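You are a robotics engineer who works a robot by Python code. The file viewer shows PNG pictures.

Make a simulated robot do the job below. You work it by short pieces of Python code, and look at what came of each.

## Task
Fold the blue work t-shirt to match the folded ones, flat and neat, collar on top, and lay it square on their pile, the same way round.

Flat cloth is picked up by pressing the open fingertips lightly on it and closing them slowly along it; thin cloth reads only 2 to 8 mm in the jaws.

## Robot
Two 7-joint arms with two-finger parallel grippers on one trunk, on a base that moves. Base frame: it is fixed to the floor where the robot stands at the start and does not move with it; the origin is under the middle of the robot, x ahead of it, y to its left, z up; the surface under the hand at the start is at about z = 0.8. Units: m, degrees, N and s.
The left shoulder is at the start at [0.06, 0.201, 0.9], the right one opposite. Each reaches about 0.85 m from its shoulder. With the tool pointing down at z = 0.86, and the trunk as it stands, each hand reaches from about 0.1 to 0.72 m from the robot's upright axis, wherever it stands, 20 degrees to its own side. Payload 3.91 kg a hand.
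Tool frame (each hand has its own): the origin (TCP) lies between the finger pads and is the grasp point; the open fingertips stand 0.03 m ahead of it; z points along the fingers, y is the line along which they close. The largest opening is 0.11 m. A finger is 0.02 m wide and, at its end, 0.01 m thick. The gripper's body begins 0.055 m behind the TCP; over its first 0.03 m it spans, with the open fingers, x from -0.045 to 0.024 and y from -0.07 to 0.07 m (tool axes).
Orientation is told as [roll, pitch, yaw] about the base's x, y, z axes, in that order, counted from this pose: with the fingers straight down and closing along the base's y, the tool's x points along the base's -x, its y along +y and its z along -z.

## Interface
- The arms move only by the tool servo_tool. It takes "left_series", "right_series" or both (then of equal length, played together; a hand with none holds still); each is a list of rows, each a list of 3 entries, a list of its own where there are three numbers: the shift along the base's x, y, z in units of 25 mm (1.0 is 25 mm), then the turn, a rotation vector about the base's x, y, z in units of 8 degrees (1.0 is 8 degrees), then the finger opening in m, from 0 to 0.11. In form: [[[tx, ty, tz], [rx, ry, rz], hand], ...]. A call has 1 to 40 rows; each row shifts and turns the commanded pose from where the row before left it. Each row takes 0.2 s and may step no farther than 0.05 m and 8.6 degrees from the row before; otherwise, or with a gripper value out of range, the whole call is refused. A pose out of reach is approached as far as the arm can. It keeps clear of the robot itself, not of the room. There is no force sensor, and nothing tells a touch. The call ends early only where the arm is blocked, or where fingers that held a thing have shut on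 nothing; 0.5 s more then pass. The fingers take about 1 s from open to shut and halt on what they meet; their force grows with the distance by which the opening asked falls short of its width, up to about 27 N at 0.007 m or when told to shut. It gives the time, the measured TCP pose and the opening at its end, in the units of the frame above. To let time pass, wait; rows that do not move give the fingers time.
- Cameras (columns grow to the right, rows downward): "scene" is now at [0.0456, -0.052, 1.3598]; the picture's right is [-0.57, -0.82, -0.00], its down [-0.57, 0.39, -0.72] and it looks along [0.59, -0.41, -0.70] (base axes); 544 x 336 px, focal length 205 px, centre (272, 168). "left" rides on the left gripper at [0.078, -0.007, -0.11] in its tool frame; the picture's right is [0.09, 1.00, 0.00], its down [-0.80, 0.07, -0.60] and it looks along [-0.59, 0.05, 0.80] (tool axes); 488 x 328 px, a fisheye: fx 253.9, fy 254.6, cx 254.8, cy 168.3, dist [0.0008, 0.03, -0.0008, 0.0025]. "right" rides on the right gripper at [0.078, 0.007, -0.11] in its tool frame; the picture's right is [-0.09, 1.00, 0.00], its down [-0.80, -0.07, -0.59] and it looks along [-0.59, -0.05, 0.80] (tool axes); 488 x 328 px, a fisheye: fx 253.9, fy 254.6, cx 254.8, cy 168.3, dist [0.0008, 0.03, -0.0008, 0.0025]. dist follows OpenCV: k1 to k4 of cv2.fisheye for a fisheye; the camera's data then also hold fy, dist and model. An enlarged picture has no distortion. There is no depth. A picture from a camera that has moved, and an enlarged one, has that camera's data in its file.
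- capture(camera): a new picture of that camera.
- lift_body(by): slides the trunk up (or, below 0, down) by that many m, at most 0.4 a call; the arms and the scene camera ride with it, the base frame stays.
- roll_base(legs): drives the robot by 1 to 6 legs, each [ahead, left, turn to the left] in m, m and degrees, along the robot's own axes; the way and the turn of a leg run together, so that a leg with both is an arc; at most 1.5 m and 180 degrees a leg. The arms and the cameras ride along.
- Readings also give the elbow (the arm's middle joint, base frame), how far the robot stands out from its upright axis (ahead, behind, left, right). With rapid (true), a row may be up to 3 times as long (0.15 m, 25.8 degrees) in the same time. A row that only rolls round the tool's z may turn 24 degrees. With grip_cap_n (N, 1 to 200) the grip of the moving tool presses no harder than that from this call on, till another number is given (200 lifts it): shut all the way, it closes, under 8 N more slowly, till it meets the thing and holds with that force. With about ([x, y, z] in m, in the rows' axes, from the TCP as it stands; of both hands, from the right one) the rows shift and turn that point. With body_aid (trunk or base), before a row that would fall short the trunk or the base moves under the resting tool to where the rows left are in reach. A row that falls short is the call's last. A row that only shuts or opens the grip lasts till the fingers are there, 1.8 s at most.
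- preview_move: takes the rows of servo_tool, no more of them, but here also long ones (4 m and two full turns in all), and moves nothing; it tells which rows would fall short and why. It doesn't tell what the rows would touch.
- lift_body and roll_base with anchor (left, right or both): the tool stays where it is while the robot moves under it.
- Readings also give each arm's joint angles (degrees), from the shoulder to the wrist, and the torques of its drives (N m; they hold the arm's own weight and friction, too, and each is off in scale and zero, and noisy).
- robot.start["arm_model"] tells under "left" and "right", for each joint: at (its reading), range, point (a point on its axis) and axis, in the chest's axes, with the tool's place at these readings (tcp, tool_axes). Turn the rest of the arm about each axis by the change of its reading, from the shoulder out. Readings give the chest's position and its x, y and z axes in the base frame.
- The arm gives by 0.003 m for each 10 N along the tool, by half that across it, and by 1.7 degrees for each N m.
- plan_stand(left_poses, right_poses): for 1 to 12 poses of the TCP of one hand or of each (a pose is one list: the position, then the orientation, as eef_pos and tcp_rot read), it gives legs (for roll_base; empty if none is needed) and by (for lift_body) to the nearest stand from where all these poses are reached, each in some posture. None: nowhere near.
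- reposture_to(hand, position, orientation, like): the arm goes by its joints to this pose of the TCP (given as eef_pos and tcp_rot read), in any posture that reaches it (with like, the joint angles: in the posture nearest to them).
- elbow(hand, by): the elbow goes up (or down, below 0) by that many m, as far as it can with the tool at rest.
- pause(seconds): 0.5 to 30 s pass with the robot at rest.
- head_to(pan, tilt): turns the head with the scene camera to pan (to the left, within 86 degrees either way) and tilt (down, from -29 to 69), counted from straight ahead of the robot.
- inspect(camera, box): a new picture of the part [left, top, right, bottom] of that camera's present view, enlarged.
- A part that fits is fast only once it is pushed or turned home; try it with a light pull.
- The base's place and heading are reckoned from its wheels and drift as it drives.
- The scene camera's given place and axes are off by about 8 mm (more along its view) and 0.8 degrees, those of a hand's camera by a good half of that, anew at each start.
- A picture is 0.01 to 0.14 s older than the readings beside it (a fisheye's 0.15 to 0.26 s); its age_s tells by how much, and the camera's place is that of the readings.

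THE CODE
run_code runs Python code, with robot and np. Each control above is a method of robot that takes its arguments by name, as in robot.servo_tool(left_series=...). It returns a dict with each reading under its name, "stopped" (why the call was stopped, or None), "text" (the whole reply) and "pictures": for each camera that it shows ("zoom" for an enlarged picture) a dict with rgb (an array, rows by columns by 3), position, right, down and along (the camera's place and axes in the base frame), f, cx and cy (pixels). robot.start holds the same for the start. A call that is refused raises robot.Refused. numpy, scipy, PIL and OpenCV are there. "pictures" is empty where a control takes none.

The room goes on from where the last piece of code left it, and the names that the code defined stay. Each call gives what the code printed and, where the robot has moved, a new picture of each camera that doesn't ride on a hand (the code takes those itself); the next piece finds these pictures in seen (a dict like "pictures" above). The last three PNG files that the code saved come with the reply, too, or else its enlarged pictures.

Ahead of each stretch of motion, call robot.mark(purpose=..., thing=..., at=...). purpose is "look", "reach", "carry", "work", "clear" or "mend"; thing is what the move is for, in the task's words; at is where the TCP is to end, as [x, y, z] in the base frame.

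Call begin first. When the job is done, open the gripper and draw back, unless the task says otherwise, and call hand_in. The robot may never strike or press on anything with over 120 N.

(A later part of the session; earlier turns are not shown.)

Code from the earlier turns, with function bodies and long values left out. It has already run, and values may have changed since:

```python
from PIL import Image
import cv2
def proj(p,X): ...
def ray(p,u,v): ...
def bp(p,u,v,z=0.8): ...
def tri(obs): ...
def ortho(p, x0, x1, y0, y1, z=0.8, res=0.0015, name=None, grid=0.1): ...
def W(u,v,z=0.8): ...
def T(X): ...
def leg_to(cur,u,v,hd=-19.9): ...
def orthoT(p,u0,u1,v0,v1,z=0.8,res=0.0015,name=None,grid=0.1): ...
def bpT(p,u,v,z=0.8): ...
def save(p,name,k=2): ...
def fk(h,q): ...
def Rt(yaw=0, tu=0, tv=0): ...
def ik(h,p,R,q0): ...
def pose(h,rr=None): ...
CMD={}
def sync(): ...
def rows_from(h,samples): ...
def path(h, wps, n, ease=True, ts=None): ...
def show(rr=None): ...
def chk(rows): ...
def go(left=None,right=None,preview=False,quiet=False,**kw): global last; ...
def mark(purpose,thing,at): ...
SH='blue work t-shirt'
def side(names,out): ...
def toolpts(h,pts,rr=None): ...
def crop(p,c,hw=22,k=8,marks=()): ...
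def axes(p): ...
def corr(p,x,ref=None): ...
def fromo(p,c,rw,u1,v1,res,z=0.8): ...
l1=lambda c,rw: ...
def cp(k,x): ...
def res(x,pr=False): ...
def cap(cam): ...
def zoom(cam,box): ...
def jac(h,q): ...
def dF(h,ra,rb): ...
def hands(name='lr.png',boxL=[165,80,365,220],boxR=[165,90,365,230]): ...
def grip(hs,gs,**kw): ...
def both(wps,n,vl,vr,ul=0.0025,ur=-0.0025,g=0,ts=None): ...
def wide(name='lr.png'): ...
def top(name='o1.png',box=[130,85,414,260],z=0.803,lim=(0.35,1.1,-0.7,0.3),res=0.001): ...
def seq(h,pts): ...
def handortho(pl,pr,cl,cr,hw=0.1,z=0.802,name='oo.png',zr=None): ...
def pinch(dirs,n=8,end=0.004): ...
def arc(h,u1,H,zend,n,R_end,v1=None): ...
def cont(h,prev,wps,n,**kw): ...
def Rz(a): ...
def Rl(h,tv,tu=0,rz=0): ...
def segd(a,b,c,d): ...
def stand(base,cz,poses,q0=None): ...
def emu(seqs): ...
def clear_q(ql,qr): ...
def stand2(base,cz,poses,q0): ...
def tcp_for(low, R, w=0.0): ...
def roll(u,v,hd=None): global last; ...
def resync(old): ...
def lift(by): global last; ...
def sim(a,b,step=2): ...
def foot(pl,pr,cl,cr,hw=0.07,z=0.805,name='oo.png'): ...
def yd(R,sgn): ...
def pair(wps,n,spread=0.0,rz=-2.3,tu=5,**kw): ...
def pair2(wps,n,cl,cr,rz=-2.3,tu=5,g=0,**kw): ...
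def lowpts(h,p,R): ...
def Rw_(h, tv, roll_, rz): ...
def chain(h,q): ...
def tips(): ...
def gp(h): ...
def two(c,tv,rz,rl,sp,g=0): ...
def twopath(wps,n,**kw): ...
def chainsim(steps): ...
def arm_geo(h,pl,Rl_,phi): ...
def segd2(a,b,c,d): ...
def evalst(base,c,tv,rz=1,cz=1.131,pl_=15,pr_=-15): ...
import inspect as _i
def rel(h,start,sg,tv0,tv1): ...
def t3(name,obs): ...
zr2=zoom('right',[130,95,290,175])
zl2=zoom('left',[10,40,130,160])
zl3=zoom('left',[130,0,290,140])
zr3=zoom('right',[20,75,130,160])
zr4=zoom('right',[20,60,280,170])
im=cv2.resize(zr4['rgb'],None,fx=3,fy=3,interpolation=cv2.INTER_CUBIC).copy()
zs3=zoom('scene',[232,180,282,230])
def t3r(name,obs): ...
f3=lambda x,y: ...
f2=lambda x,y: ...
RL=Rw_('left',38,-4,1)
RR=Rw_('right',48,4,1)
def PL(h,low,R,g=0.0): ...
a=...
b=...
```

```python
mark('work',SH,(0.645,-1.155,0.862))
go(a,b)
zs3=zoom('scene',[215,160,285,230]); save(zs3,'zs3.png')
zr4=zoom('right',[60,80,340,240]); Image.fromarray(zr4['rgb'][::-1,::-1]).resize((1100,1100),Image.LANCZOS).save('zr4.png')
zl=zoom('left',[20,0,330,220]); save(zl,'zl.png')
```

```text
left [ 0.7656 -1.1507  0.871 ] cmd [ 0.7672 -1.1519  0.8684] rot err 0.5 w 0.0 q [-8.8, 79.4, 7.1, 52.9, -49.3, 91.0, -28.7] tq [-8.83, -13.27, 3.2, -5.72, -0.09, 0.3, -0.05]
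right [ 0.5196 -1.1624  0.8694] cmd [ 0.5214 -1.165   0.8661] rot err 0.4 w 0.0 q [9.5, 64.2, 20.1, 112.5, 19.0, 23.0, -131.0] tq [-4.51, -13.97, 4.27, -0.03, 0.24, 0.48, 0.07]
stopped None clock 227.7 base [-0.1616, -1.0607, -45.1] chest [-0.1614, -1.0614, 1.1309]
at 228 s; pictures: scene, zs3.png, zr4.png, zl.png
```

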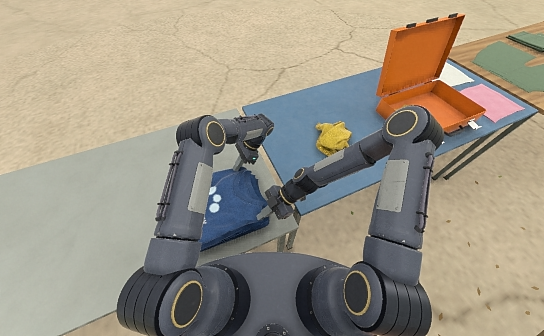

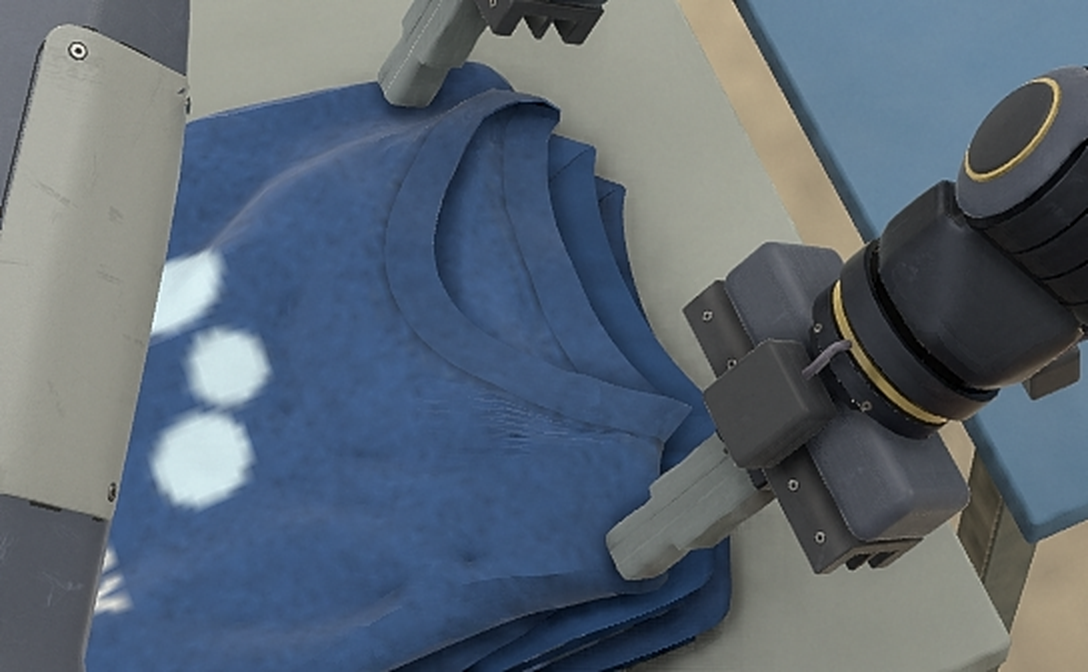

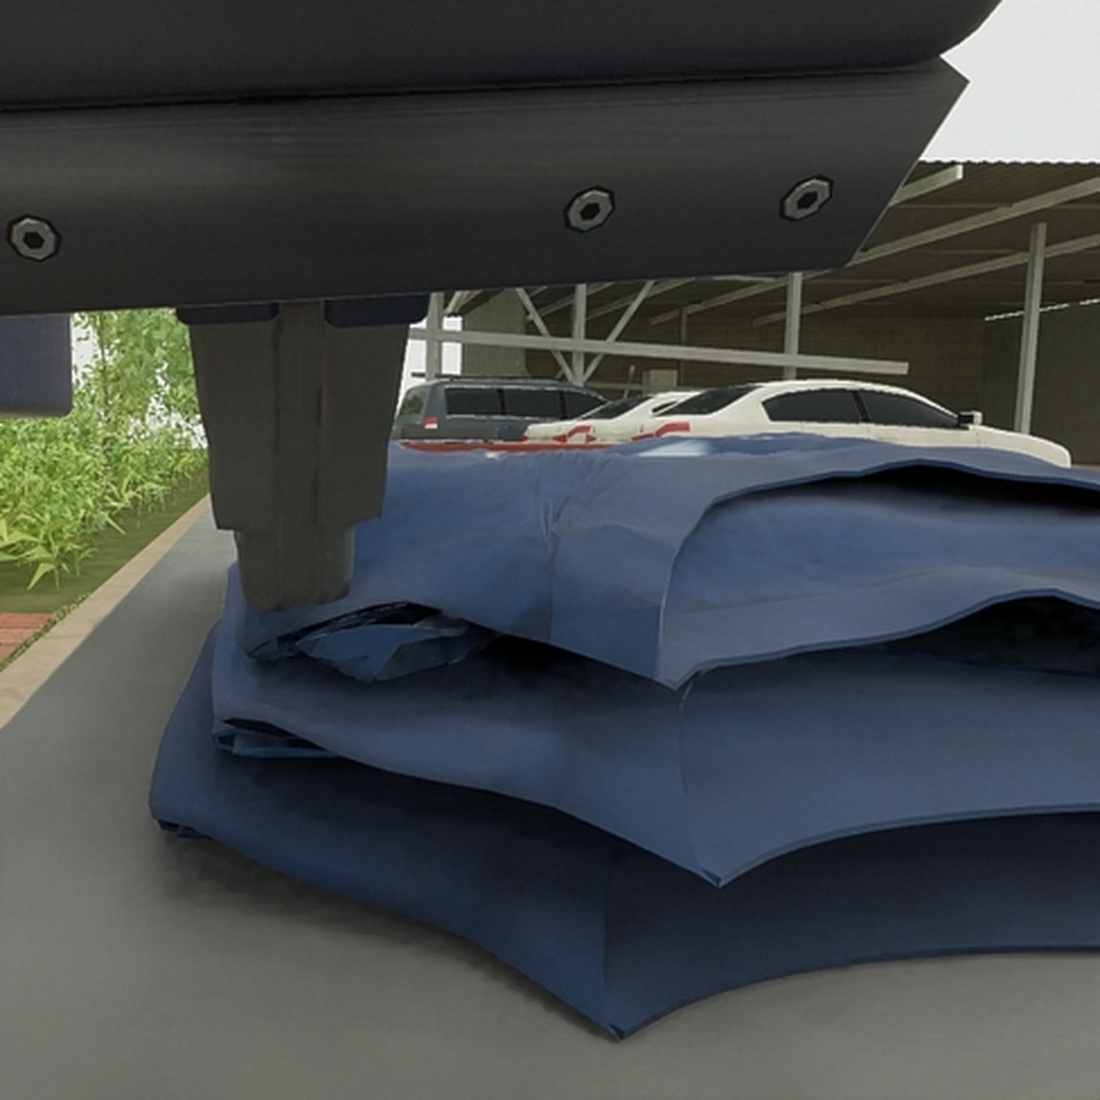

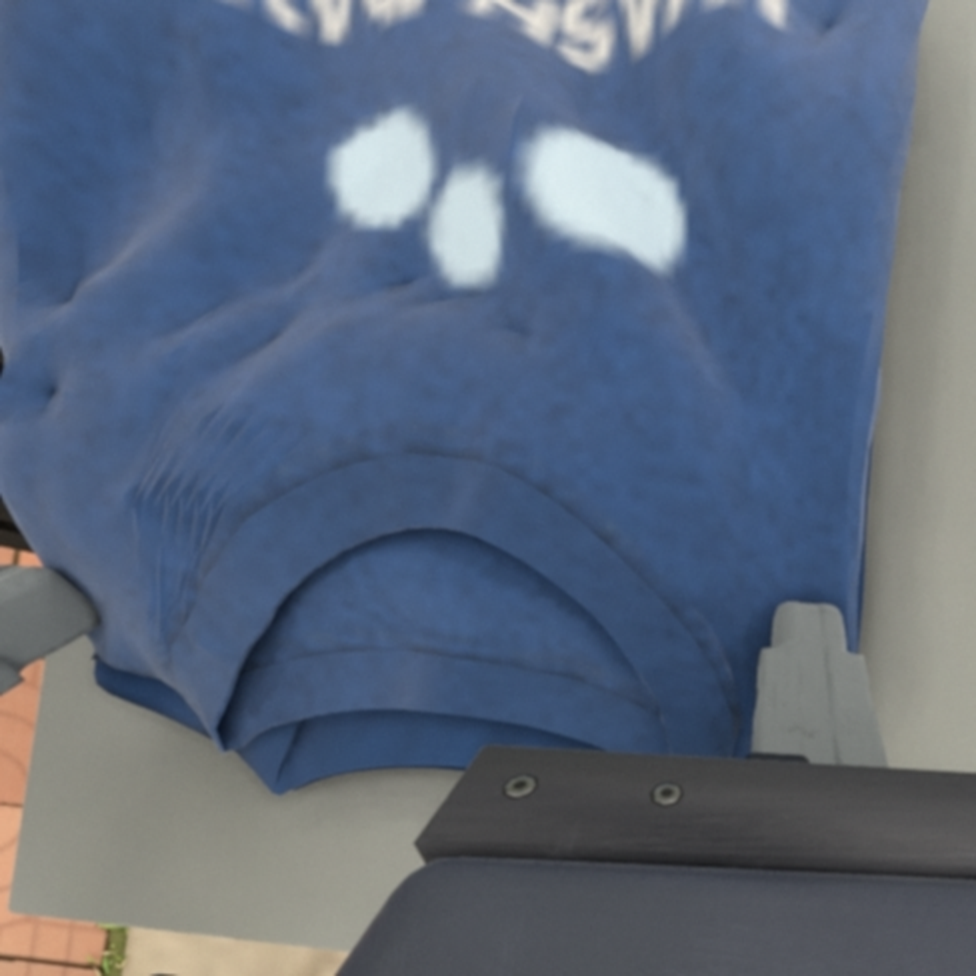

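```python
def sh(h,d,g=None): p,R,g0=CMD[h]; return (p+np.array(d),R,g0 if g is None else g)
go([sh('left',(0,0,-0.004))]*2,[sh('right',(0,0,-0.004))]*2,quiet=True)
mark('clear',SH,(0.645,-1.175,0.93))
seq=[(0,0,0.004),(0,0,0.012),(0,-0.001,0.024),(0,-0.004,0.038),(0,-0.008,0.052),(0,-0.012,0.062)]
go([sh('left',d) for d in seq],[sh('right',d) for d in seq])
zs3=zoom('scene',[160,150,290,255]); save(zs3,'zs3.png')
zr4=zoom('right',[20,40,300,200]); Image.fromarray(zr4['rgb'][::-1,::-1]).resize((1300,1300),Image.LANCZOS).save('zr4.png')
zl=zoom('left',[20,0,330,220]); save(zl,'zl.png')
```

```text
left [ 0.7653 -1.1623  0.9283] cmd [ 0.7672 -1.1639  0.9264] rot err 0.5 w 0.0 q [-11.5, 74.5, 7.6, 52.6, -47.5, 96.3, -30.5] tq [-8.1, -13.05, 2.79, -6.29, -0.15, 0.37, -0.09]
right [ 0.519  -1.1745  0.9273] cmd [ 0.5214 -1.177   0.9241] rot err 0.4 w 0.0 q [8.5, 53.7, 21.6, 115.4, 19.4, 29.2, -125.9] tq [-3.81, -13.34, 4.5, -0.87, 0.41, 0.51, 0.06]
stopped None clock 230.7 base [-0.1616, -1.0607, -45.1] chest [-0.1614, -1.0614, 1.1309]
at 231 s; pictures: scene, zs3.png, zr4.png, zl.png
```

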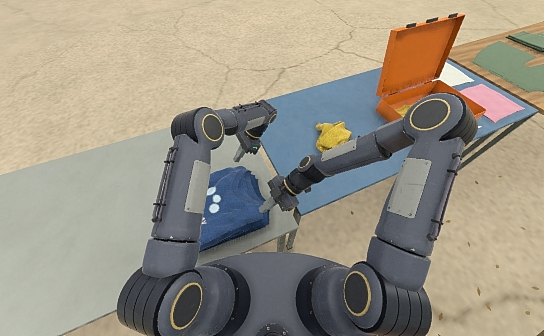

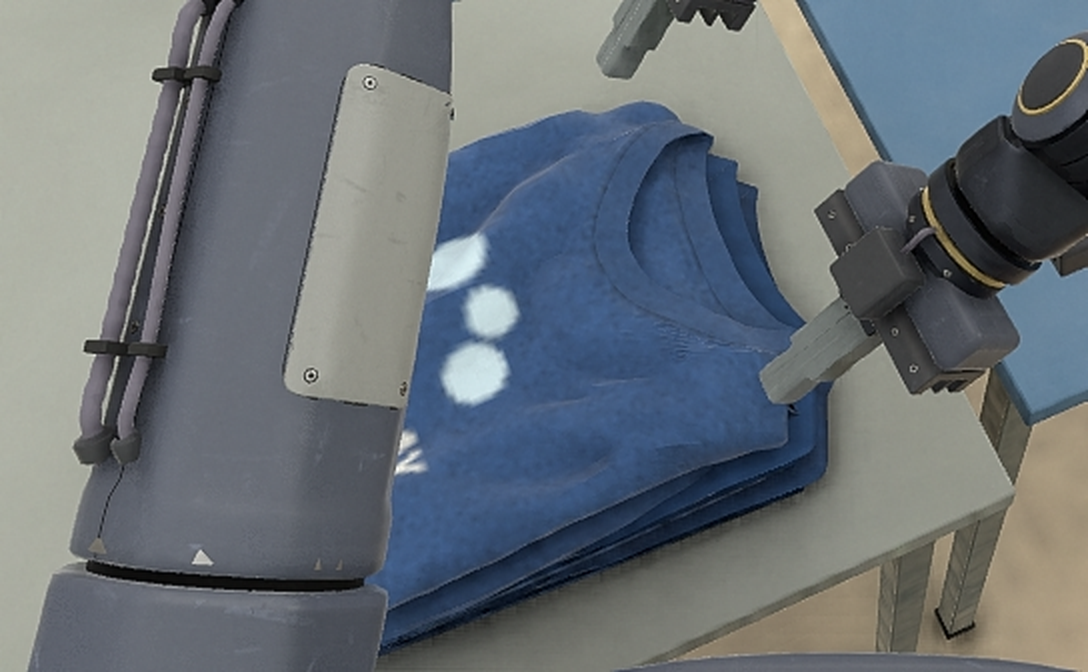

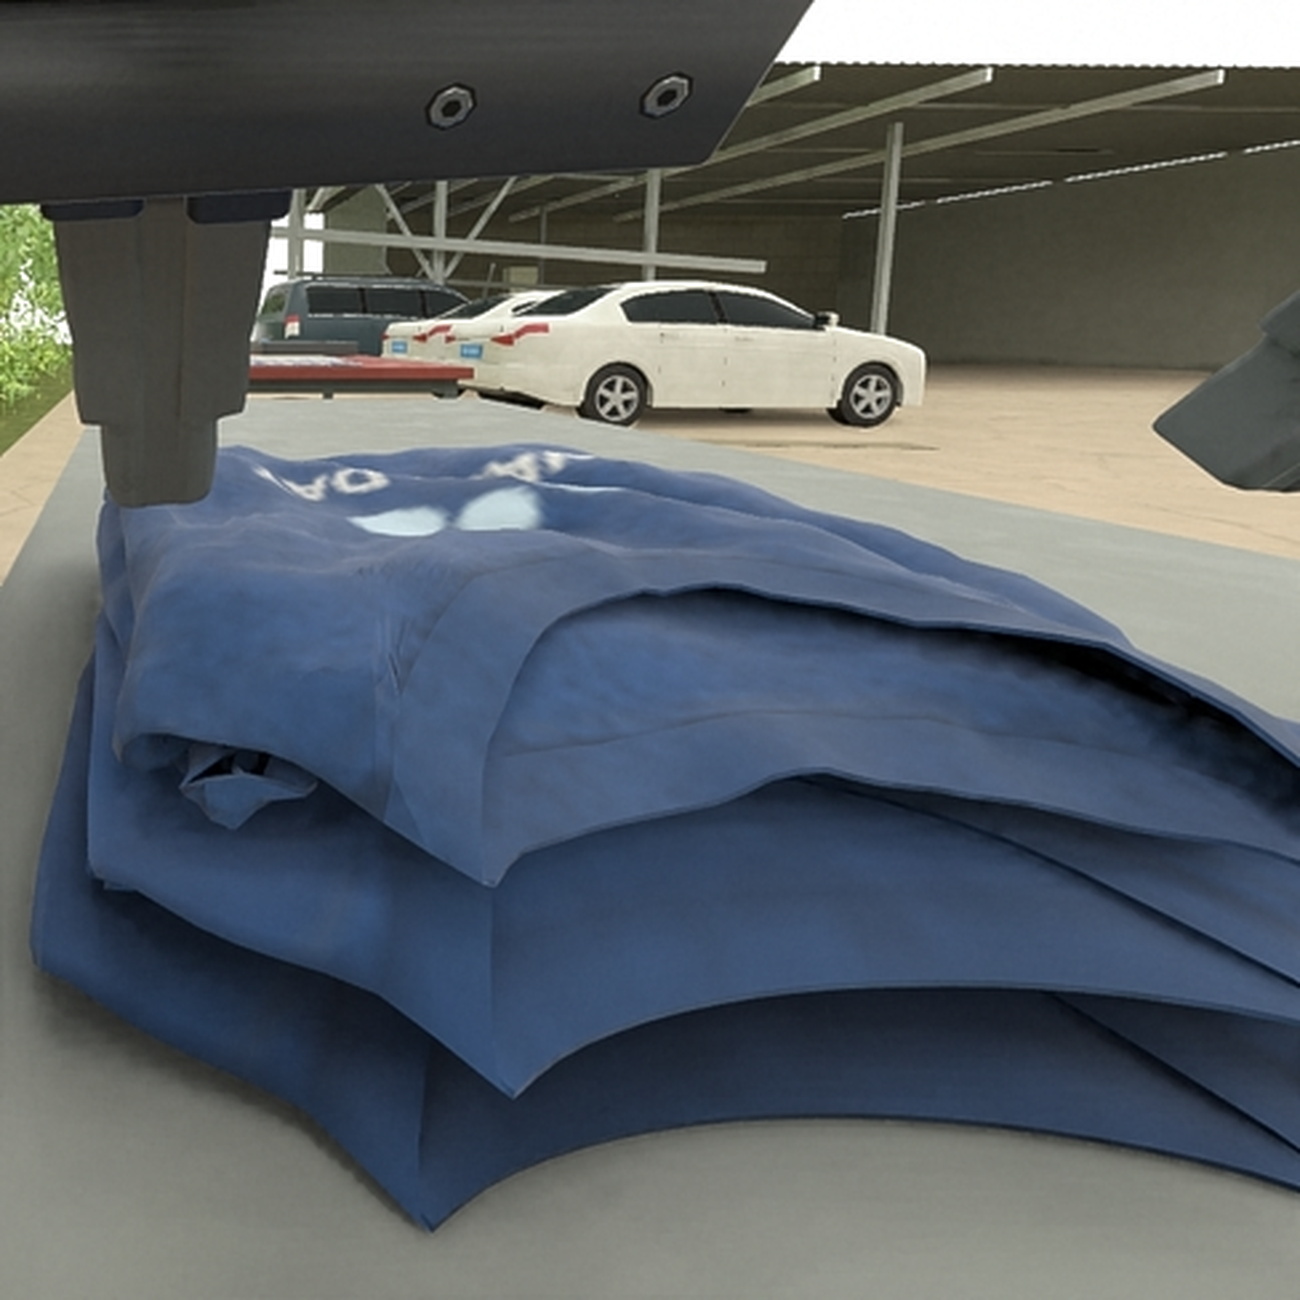

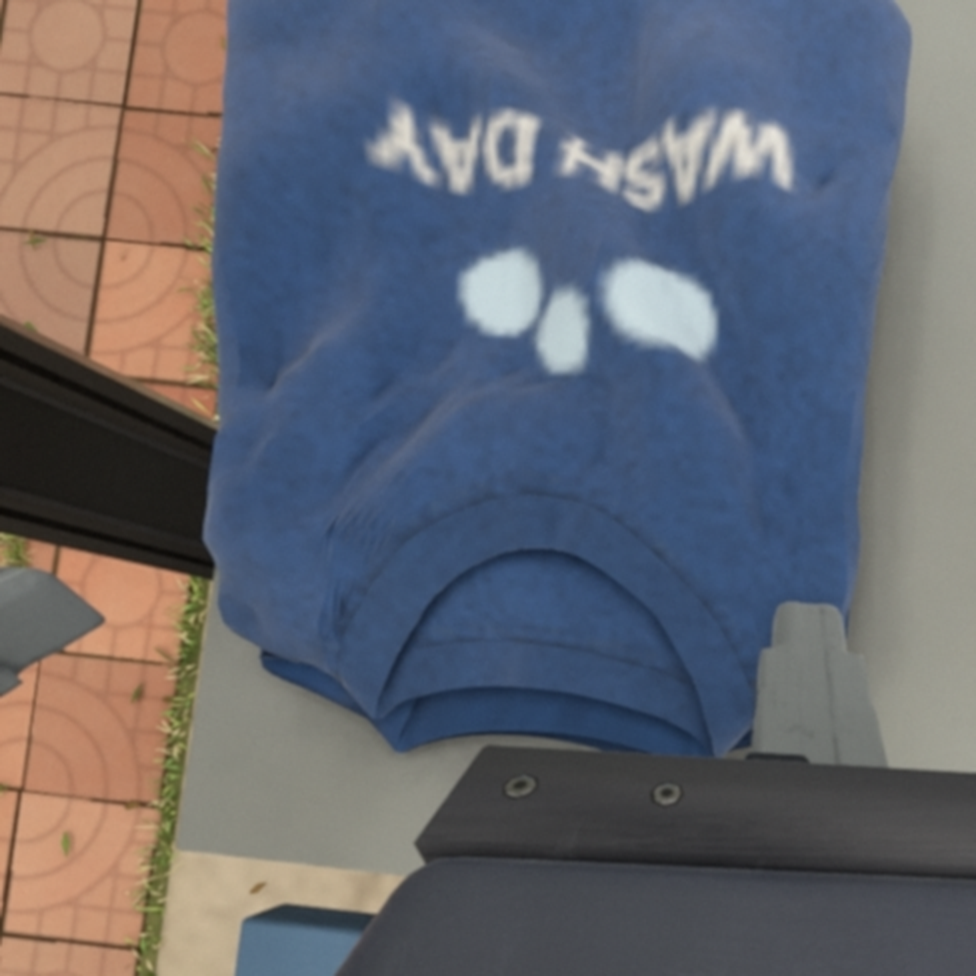

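```python
zr5=zoom('right',[130,110,280,170]); Image.fromarray(zr5['rgb'][::-1,::-1]).resize((1464,1464),Image.LANCZOS).crop((0,400,1464,1100)).save('zr5.png')
zl5=zoom('left',[70,0,310,90]); save(zl5,'zl5.png',3)
im=cv2.resize(zr5['rgb'],None,fx=3,fy=3,interpolation=cv2.INTER_CUBIC).copy()
for v,col in ((-0.875,(255,0,0)),):
  for zz in (0.83,0.85,0.87,0.89):
    pts=np.array([proj(zr5,W(u,v,zz)) for u in np.linspace(0.5,0.8,7)])*3
    cv2.polylines(im,[pts.astype(np.int32)],False,col,1)
    for q in pts: cv2.circle(im,tuple(int(x) for x in q),3,(255,255,0),-1)
Image.fromarray(im[::-1,::-1][400:1100]).save('zr6.png')
print(T(zr5['position']),T(zl5['position']))
```

```text
[ 0.51385455 -1.30921644  0.93323234] [ 0.76240575 -1.17028855  1.06676295]
at 231 s; pictures: zr5.png, zl5.png, zr6.png
```

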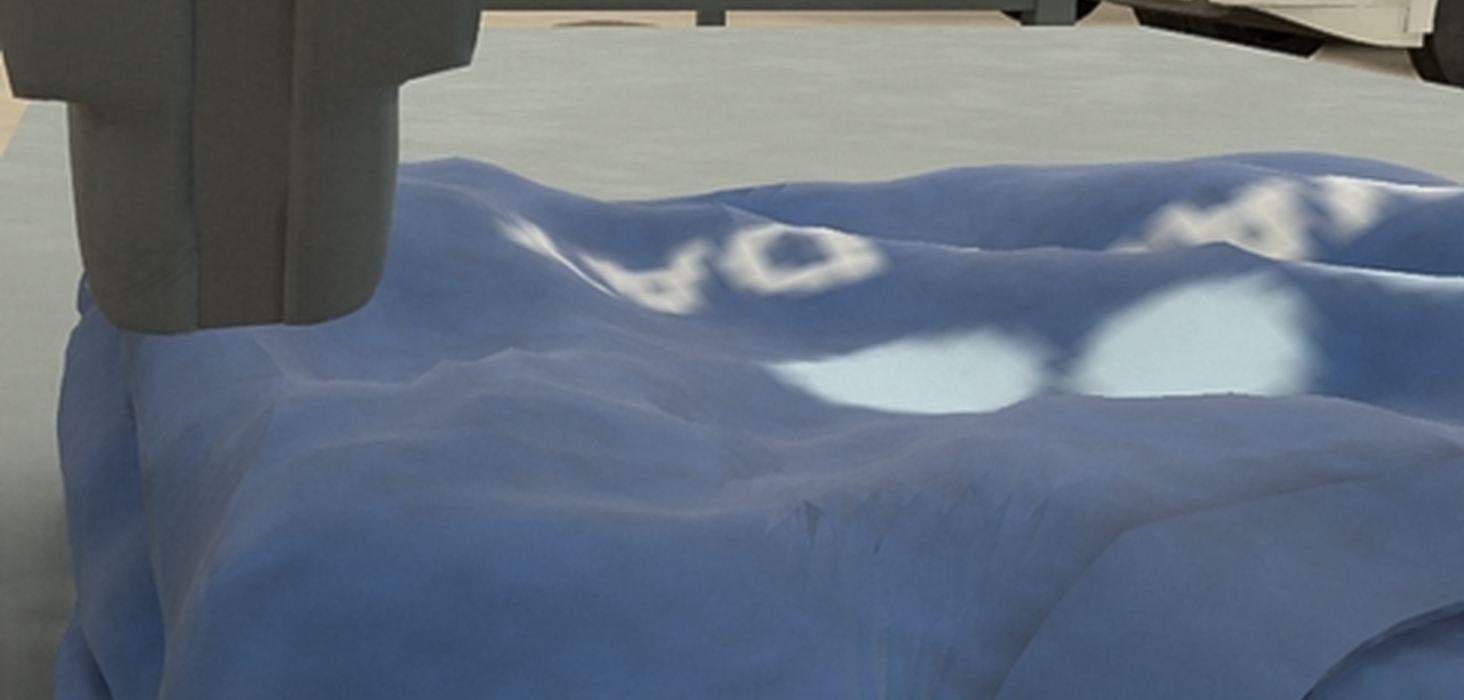

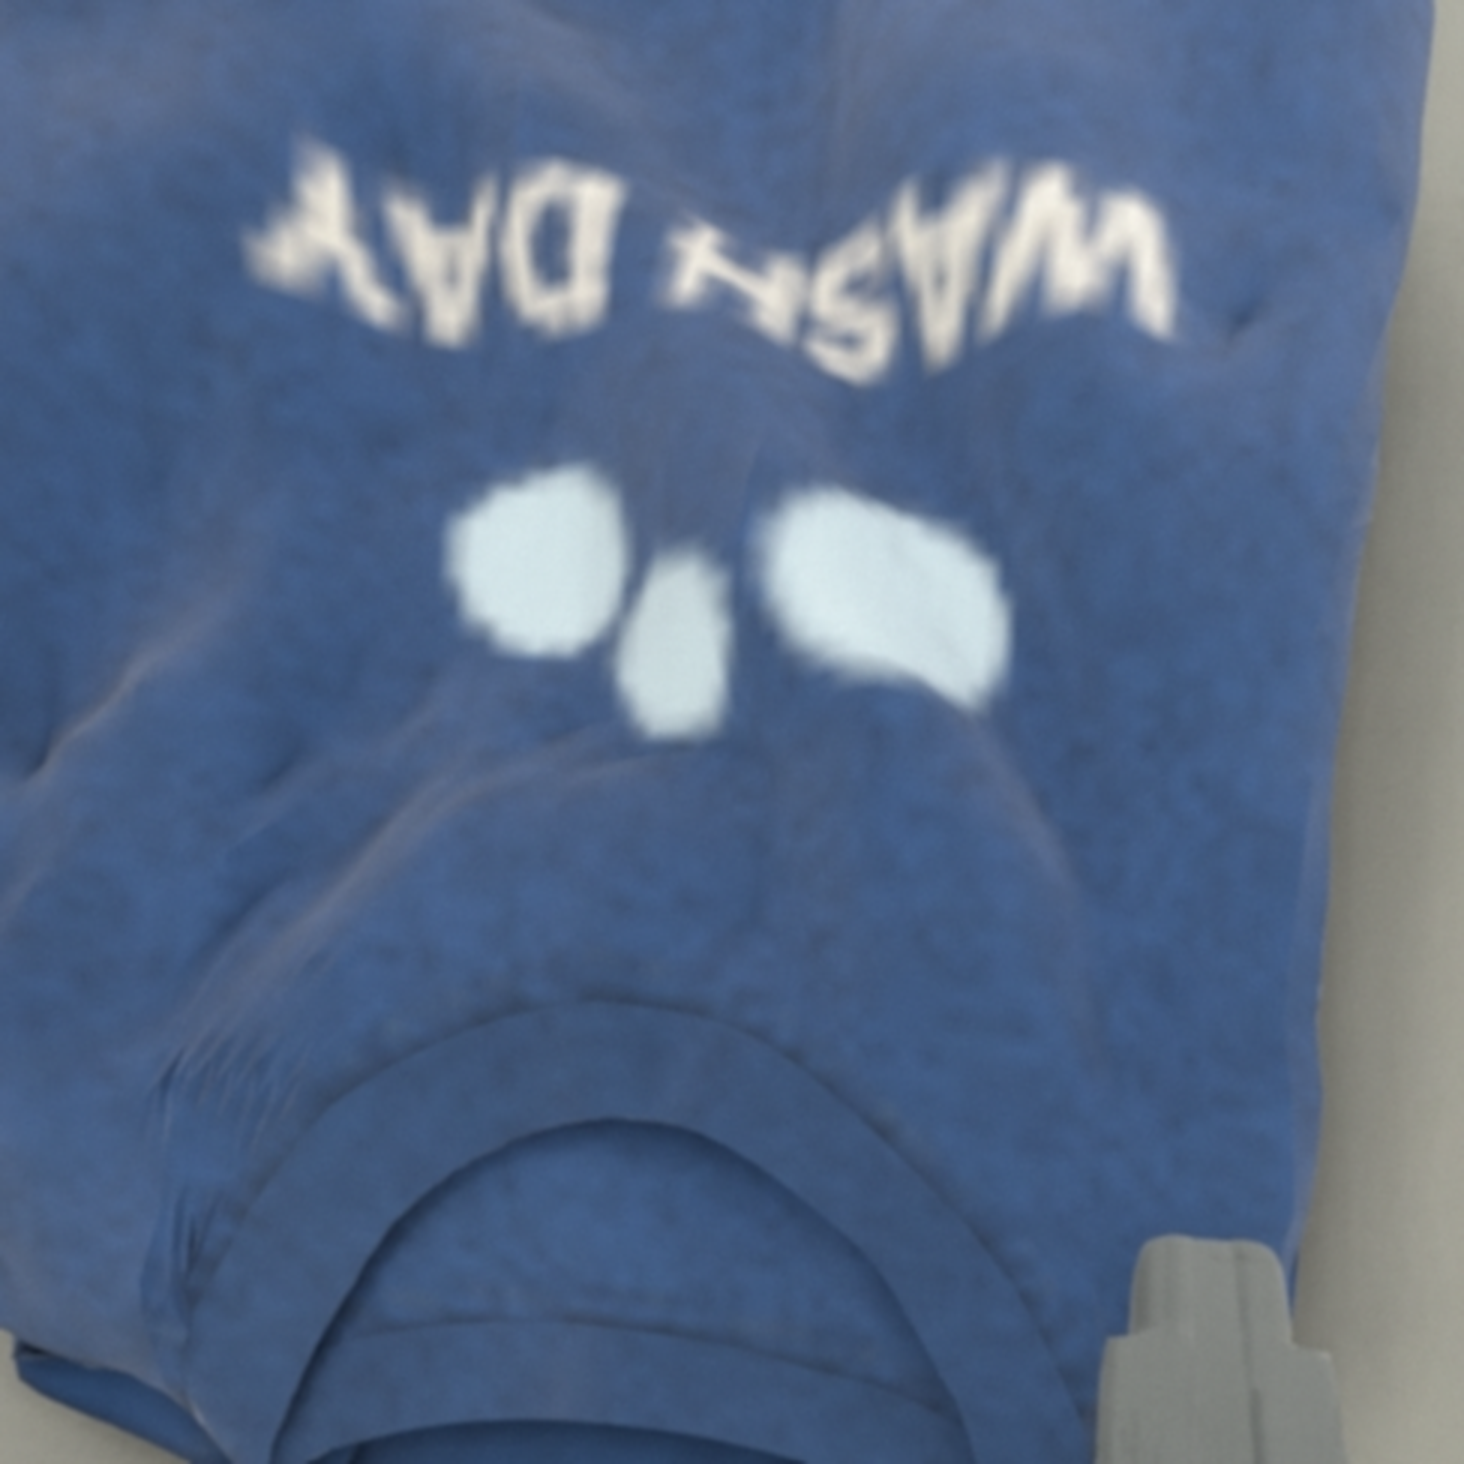

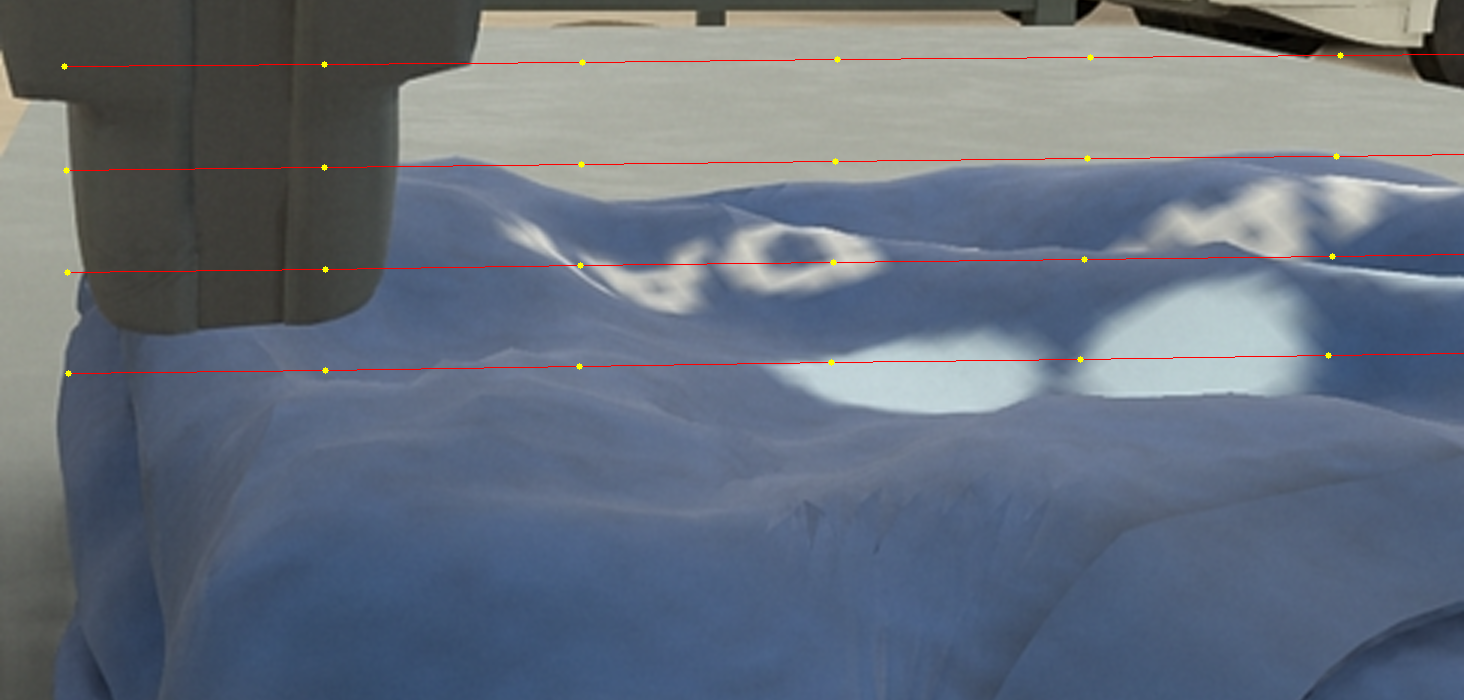

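```python
g5=lambda x,y:((1464-x)/3-0.5,(1464-(y+400))/3-0.5)
t3r('D',[(zr5,*g5(795,258)),(zl5,555/3,245/3)])
t3r('A top',[(zr5,*g5(675,308)),(zl5,447/3,340/3)])
t3r('Y foot',[(zr5,*g5(510,220)),(zl5,315/3,150/3)])
t3r('mid circ left',[(zr5,*g5(1265,275)),(zl5,690/3,550/3)])
t3r('A2 foot',[(zr5,*g5(1280,185)),(zl5,995/3,170/3)])
g4=lambda x,y:((1300-x)/1300*488-0.5,(1300-y)/1300*488-0.5)
t3r('neck',[(zr4,*g4(680,590)),(zl,535/2,548/2),(zs3,629/2,245/2)])
t3r('near collar',[(zr4,*g4(492,885)),(zl,378/2,720/2)])
t3r('near corner',[(zr4,*g4(120,750)),(zl,222/2,620/2),(zs3,788/2,440/2)])
R0=Rw_('left',0,0,1)
for uu in (0.715,0.575):
    a=path('left',[(np.array([0.74,-0.98,0.945]),Rw_('left',12,0,1),0.08),(np.array([uu,-0.885,0.93]),R0,0.08),(np.array([uu,-0.885,0.868]),R0,0.08)],14)
    print(sim(a,[tuple(CMD['right'])]*14))
    print(robot.preview_move(left_series=rows_from('left',a))['text'])
```

```text
D [ 0.6227 -0.9466  0.8628] [array([-2.5, -3. ]), array([-3.1, -3.6])]
A top [ 0.5996 -0.9612  0.8576] [array([-3. , -3.7]), array([-3.9, -3.9])]
Y foot [ 0.5778 -0.9358  0.8672] [array([-3.1, -4.2]), array([-5.3, -5.4])]
mid circ left [ 0.6634 -1.0164  0.8753] [array([1.9, 1.9]), array([1.7, 2.2])]
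A2 foot [ 0.7079 -0.9378  0.8729] [array([-2.5, -2.2]), array([-2. , -3.3])]
neck [ 0.6567 -1.1135  0.8679] [array([-0.5,  2.1]), array([ 2.4, -1.4]), array([1.8, 1.1])]
near collar [ 0.5758 -1.1879  0.8404] [array([-5.2, -4.8]), array([-2.5, -1.9])]
near corner [ 0.5123 -1.1522  0.8481] [array([ 0.2, -0.1]), array([-0.1,  0.6]), array([-0.6,  0. ])]
[(0.153, 0.0), (0.157, 0.0), (0.19, 0.0), (0.23, 0.0), (0.264, 0.0), (0.287, 0.0), (0.287, 0.0), (0.287, 0.0)] [ 33.  38.   6. 110. -46.  30. -52.] [   9.   54.   21.  115.   19.   30. -127.]
None
every row is in reach
[(0.154, 0.0), (0.162, 0.0), (0.193, 0.0), (0.229, 0.0), (0.235, 0.0), (0.244, 0.0), (0.249, 0.0), (0.249, 0.0)] [ 29.  32.  -2. 138. -90.  16.  -6.] [   9.   54.   21.  115.   19.   30. -127.]
None
every row is in reach
at 231 s; pictures: scene
```

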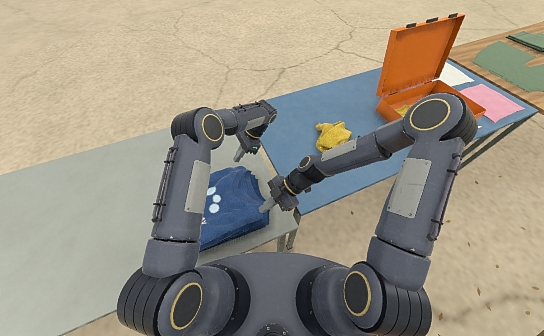

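```python
R1=Rw_('left',8,0,1); R0=Rw_('left',0,0,1)
def PT(u,v,z,R,g): return (tcp_for((u,v,z),R) if abs(R[2,0])>0.01 else np.array([u,v,z+0.03]),R,g)
mark('work',SH,(0.665,-1.015,0.872))
a=path('left',[PT(0.69,-1.05,0.915,Rw_('left',14,0,1),0.05),PT(0.665,-1.012,0.888,R0,0.05),PT(0.665,-1.012,0.841,R0,0.05)],12,ts=[0,0.45,0.68,1])
a+= [a[-1]]
print(sim(a,[tuple(CMD['right'])]*len(a)))
go(a)
zr6=zoom('right',[60,80,290,180]); Image.fromarray(zr6['rgb'][::-1,::-1]).resize((1464,1464),Image.LANCZOS).crop((0,300,1464,1200)).save('zr6.png')
zs3=zoom('scene',[150,150,300,265]); save(zs3,'zs3.png')
```

```text
[(0.145, 0.0), (0.114, 0.0), (0.134, 0.0), (0.158, 0.0), (0.162, 0.0), (0.162, 0.0), (0.162, 0.0), (0.162, 0.0)] [  25.   45.   21.  117.  -67.   38. -102.] [   9.   54.   21.  115.   19.   30. -127.]
None
Traceback (most recent call last):
  File "code106", line 7, in <module>
    go(a)
    ~~^^^
  File "code9", line 46, in go
    last=robot.servo_tool(**a,**kw)
Refused: row 1 steps farther than a row can; nothing moved
at 231 s; pictures: scene
```

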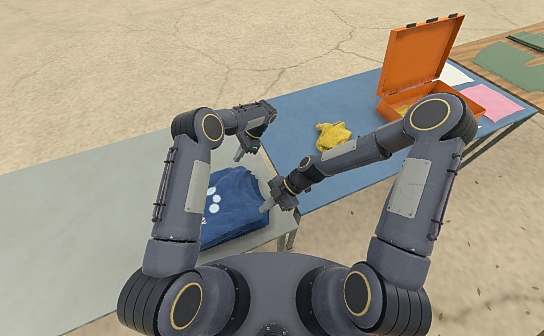

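```python
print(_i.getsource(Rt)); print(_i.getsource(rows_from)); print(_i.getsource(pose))
import types
names={'R0','R1','RL','RR','PL','PT','C0','sh','rel','t3','f2','f3','g4','g5','seq','im','uu','t1','pts','col','zz','q','v','z','r','f'}
for n,o in list(globals().items()):
    if isinstance(o,types.FunctionType) and o.__code__.co_filename.startswith('code'):
        def allnames(c):
            s=set(c.co_names)
            for k in c.co_consts:
                if isinstance(k,types.CodeType): s|=allnames(k)
            return s
        u_=allnames(o.__code__)&names
        if u_: print(n,u_)
print(np.round(R0,3))
```

```text
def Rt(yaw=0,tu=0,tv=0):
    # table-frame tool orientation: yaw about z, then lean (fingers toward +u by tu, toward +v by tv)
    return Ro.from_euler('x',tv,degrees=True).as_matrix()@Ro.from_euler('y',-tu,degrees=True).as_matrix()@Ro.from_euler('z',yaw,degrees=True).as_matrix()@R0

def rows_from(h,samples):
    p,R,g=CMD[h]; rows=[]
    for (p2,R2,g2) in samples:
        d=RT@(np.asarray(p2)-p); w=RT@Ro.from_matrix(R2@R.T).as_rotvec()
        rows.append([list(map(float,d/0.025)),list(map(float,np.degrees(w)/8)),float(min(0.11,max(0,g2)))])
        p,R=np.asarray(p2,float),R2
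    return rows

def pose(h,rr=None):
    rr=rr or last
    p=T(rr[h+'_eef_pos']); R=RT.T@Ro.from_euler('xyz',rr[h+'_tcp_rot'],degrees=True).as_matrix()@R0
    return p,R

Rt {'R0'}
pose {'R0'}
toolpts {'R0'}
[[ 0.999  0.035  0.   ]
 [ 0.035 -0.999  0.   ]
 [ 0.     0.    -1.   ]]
at 231 s; pictures: none, as the robot has not moved
```

```python
R0=np.diag([-1.,1.,-1.])
show()
print(np.allclose(Rw_('left',38,-4,1),CMD['left'][1],atol=1e-6))
RV=Rw_('left',0,0,1)
a=path('left',[PT(0.69,-1.05,0.915,Rw_('left',14,0,1),0.05),PT(0.665,-1.012,0.888,RV,0.05),PT(0.665,-1.012,0.841,RV,0.05)],12,ts=[0,0.45,0.68,1])
a+= [a[-1]]
print(sim(a,[tuple(CMD['right'])]*len(a)))
print(chk(rows_from('left',a)))
ext=[PT(0.665,-1.012,0.90,RV,0.05),PT(0.72,-0.885,0.90,RV,0.06),PT(0.72,-0.885,0.838,RV,0.06),PT(0.72,-0.885,0.90,RV,0.06),PT(0.57,-0.885,0.90,RV,0.06),PT(0.57,-0.885,0.838,RV,0.06)]
print(robot.preview_move(left_series=rows_from('left',a+ext))['text'])
for r_ in a: print(np.round(r_[0],3))
```

```text
left [ 0.7653 -1.1623  0.9283] cmd [ 0.7672 -1.1639  0.9264] rot err 0.5 w 0.0 q [-11.5, 74.5, 7.6, 52.6, -47.5, 96.3, -30.5] tq [-8.1, -13.05, 2.79, -6.29, -0.15, 0.37, -0.09]
right [ 0.519  -1.1745  0.9273] cmd [ 0.5214 -1.177   0.9241] rot err 0.4 w 0.0 q [8.5, 53.7, 21.6, 115.4, 19.4, 29.2, -125.9] tq [-3.81, -13.34, 4.5, -0.87, 0.41, 0.51, 0.06]
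stopped None clock 230.7 base [-0.1616, -1.0607, -45.1] chest [-0.1614, -1.0614, 1.1309]
True
[(0.148, 0.0), (0.134, 0.0), (0.138, 0.0), (0.156, 0.0), (0.162, 0.0), (0.162, 0.0), (0.162, 0.0), (0.162, 0.0)] [ 14.  43.   8. 117. -57.  30. -20.] [   9.   54.   21.  115.   19.   30. -127.]
None
(np.float64(0.0341), np.float64(6.09))
every row is in reach
[ 0.76  -1.153  0.931]
[ 0.747 -1.133  0.937]
[ 0.728 -1.105  0.943]
[ 0.712 -1.08   0.946]
[ 0.697 -1.058  0.946]
[ 0.683 -1.038  0.944]
[ 0.67  -1.019  0.93 ]
[ 0.665 -1.012  0.915]
[ 0.665 -1.012  0.901]
[ 0.665 -1.012  0.887]
[ 0.665 -1.012  0.876]
[ 0.665 -1.012  0.871]
[ 0.665 -1.012  0.871]
at 231 s; pictures: scene
```

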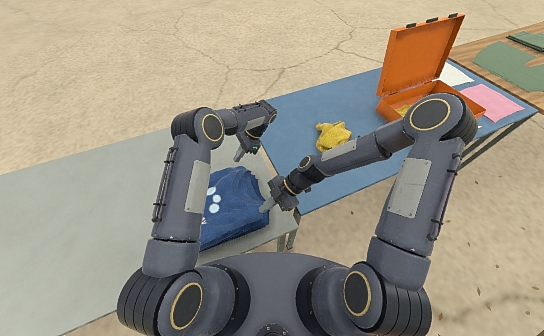

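```python
go(a)
zr6=zoom('right',[60,80,290,180]); Image.fromarray(zr6['rgb'][::-1,::-1]).resize((1464,1464),Image.LANCZOS).crop((0,300,1464,1200)).save('zr6.png')
mark('work',SH,(0.72,-0.89,0.868))
a=path('left',[PT(0.665,-1.012,0.885,RV,0.05),PT(0.692,-0.95,0.908,RV,0.055),PT(0.72,-0.89,0.897,RV,0.06)],9,ts=[0,0.33,0.68,1])
go(a)
zr7=zoom('right',[60,80,290,180]); Image.fromarray(zr7['rgb'][::-1,::-1]).resize((1464,1464),Image.LANCZOS).crop((0,300,1464,1200)).save('zr7.png')
zs3=zoom('scene',[150,150,300,265]); save(zs3,'zs3.png')
```

```text
left [ 0.663  -1.0095  0.8738] cmd [ 0.665 -1.012  0.871] rot err 0.6 w 0.0497 q [14.9, 41.7, 8.2, 117.4, -56.4, 30.4, -20.5] tq [-5.58, -8.14, 3.07, -2.44, 0.07, -0.18, -0.04]
right [ 0.519  -1.174   0.9272] cmd [ 0.5214 -1.177   0.9241] rot err 0.4 w 0.0 q [8.5, 53.7, 21.6, 115.3, 19.3, 29.3, -125.9] tq [-4.24, -12.75, 4.21, -1.24, 0.37, 0.47, 0.03]
stopped None clock 233.4 base [-0.1616, -1.0607, -45.1] chest [-0.1615, -1.0605, 1.1308]
left [ 0.7178 -0.8871  0.9288] cmd [ 0.72  -0.89   0.927] rot err 0.7 w 0.0608 q [38.0, 29.4, 16.3, 110.7, -42.0, 40.6, -55.1] tq [-4.92, -9.3, 3.84, -3.64, 0.04, -0.25, -0.01]
right [ 0.5192 -1.1738  0.9272] cmd [ 0.5214 -1.177   0.9241] rot err 0.4 w 0.0 q [8.5, 53.7, 21.6, 115.3, 19.3, 29.3, -125.9] tq [-4.33, -12.81, 4.22, -1.2, 0.37, 0.46, 0.03]
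stopped None clock 235.8 base [-0.1616, -1.0607, -45.1] chest [-0.1613, -1.0601, 1.1308]
at 236 s; pictures: scene, zr6.png, zr7.png, zs3.png
```

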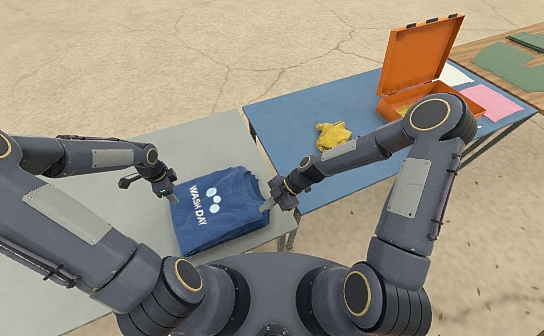

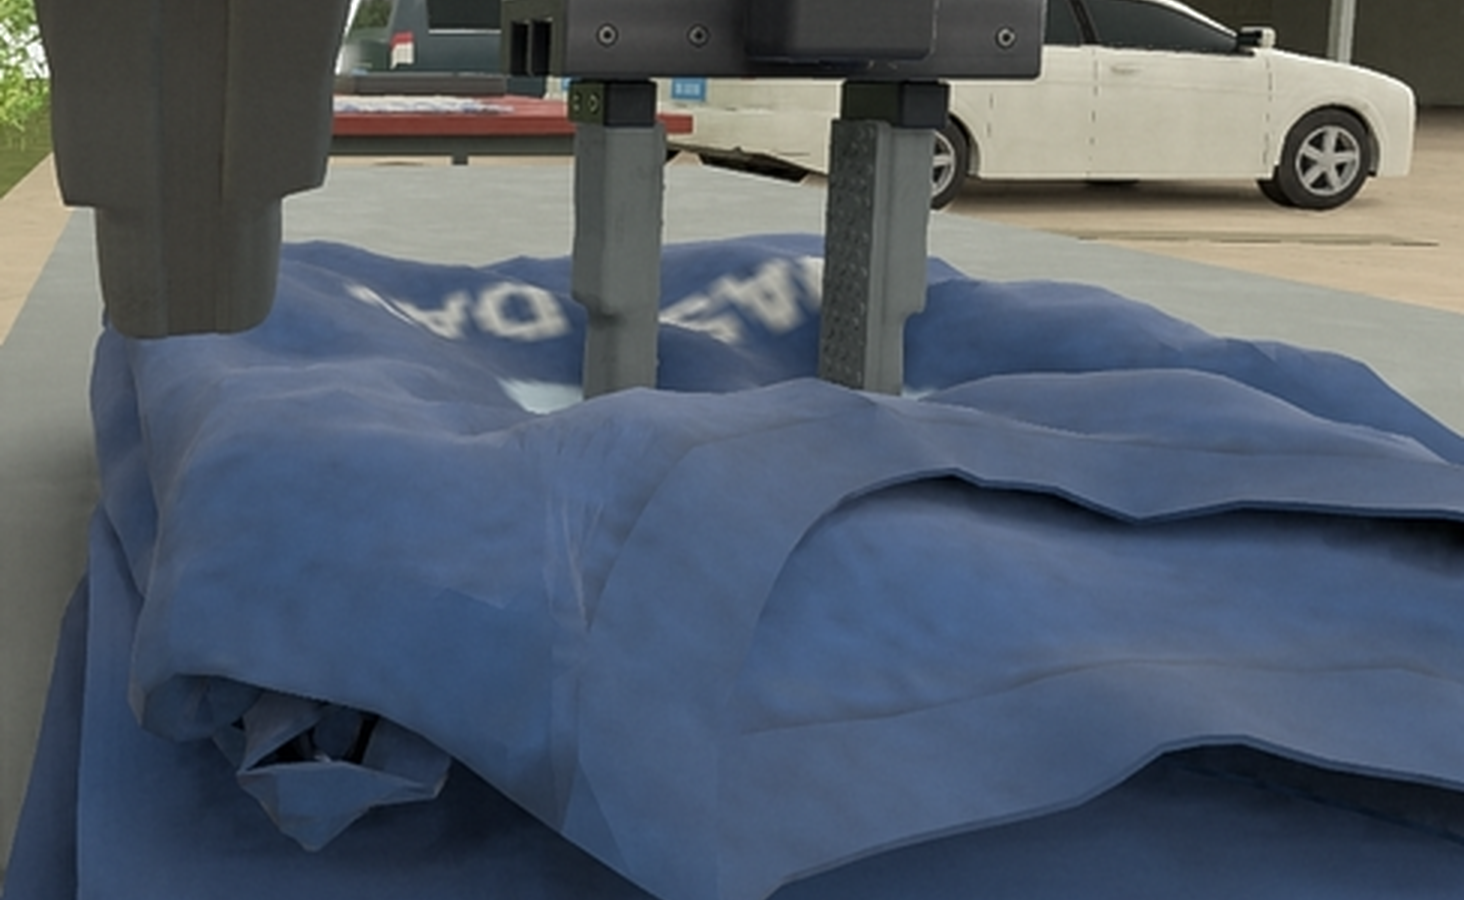

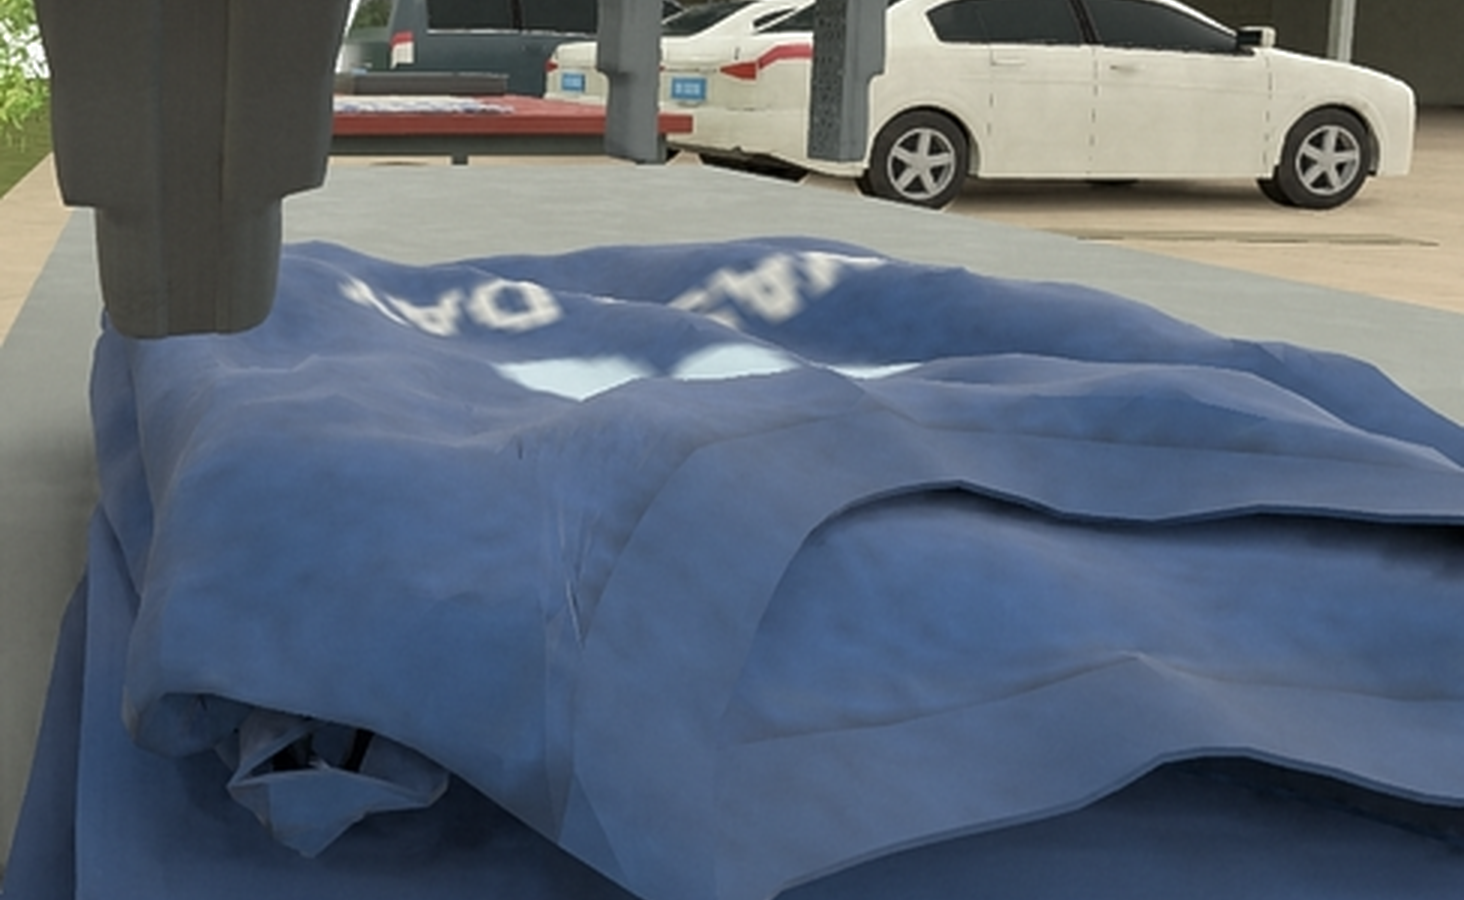

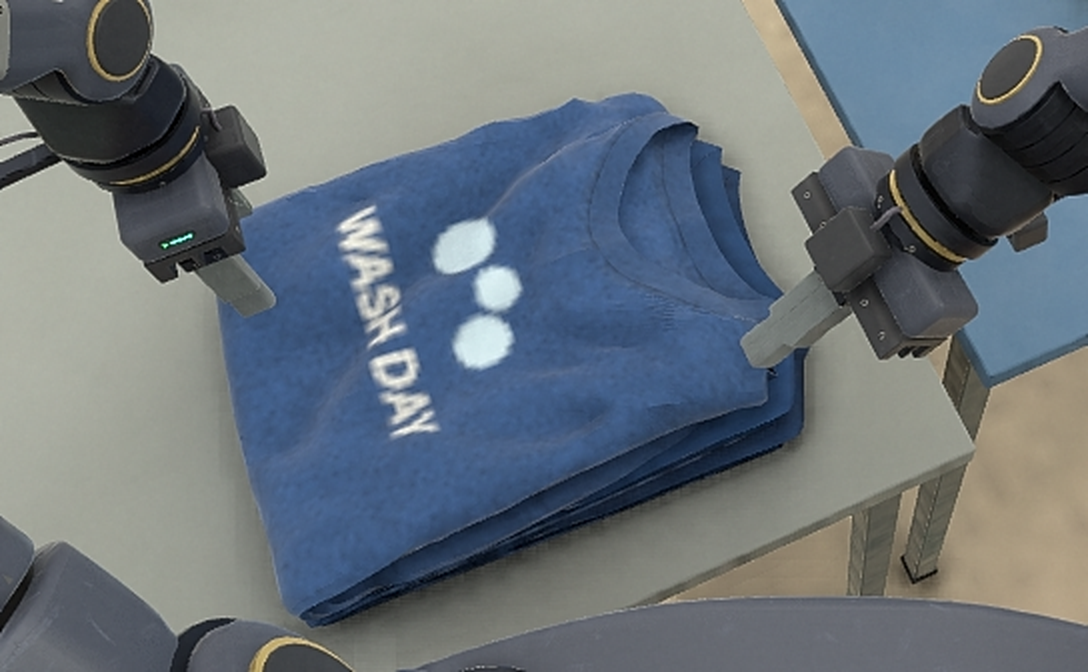

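```python
orthoT(zs3,0.44,0.86,-1.26,-0.78,z=0.858,res=0.0005,name='o0.png',grid=0.05)
zl=zoom('left',[20,60,400,250]); save(zl,'zl.png')
zs4=zoom('scene',[165,215,235,262]); save(zs4,'zs4.png')
```

```text
at 236 s; pictures: o0.png, zl.png, zs4.png
```

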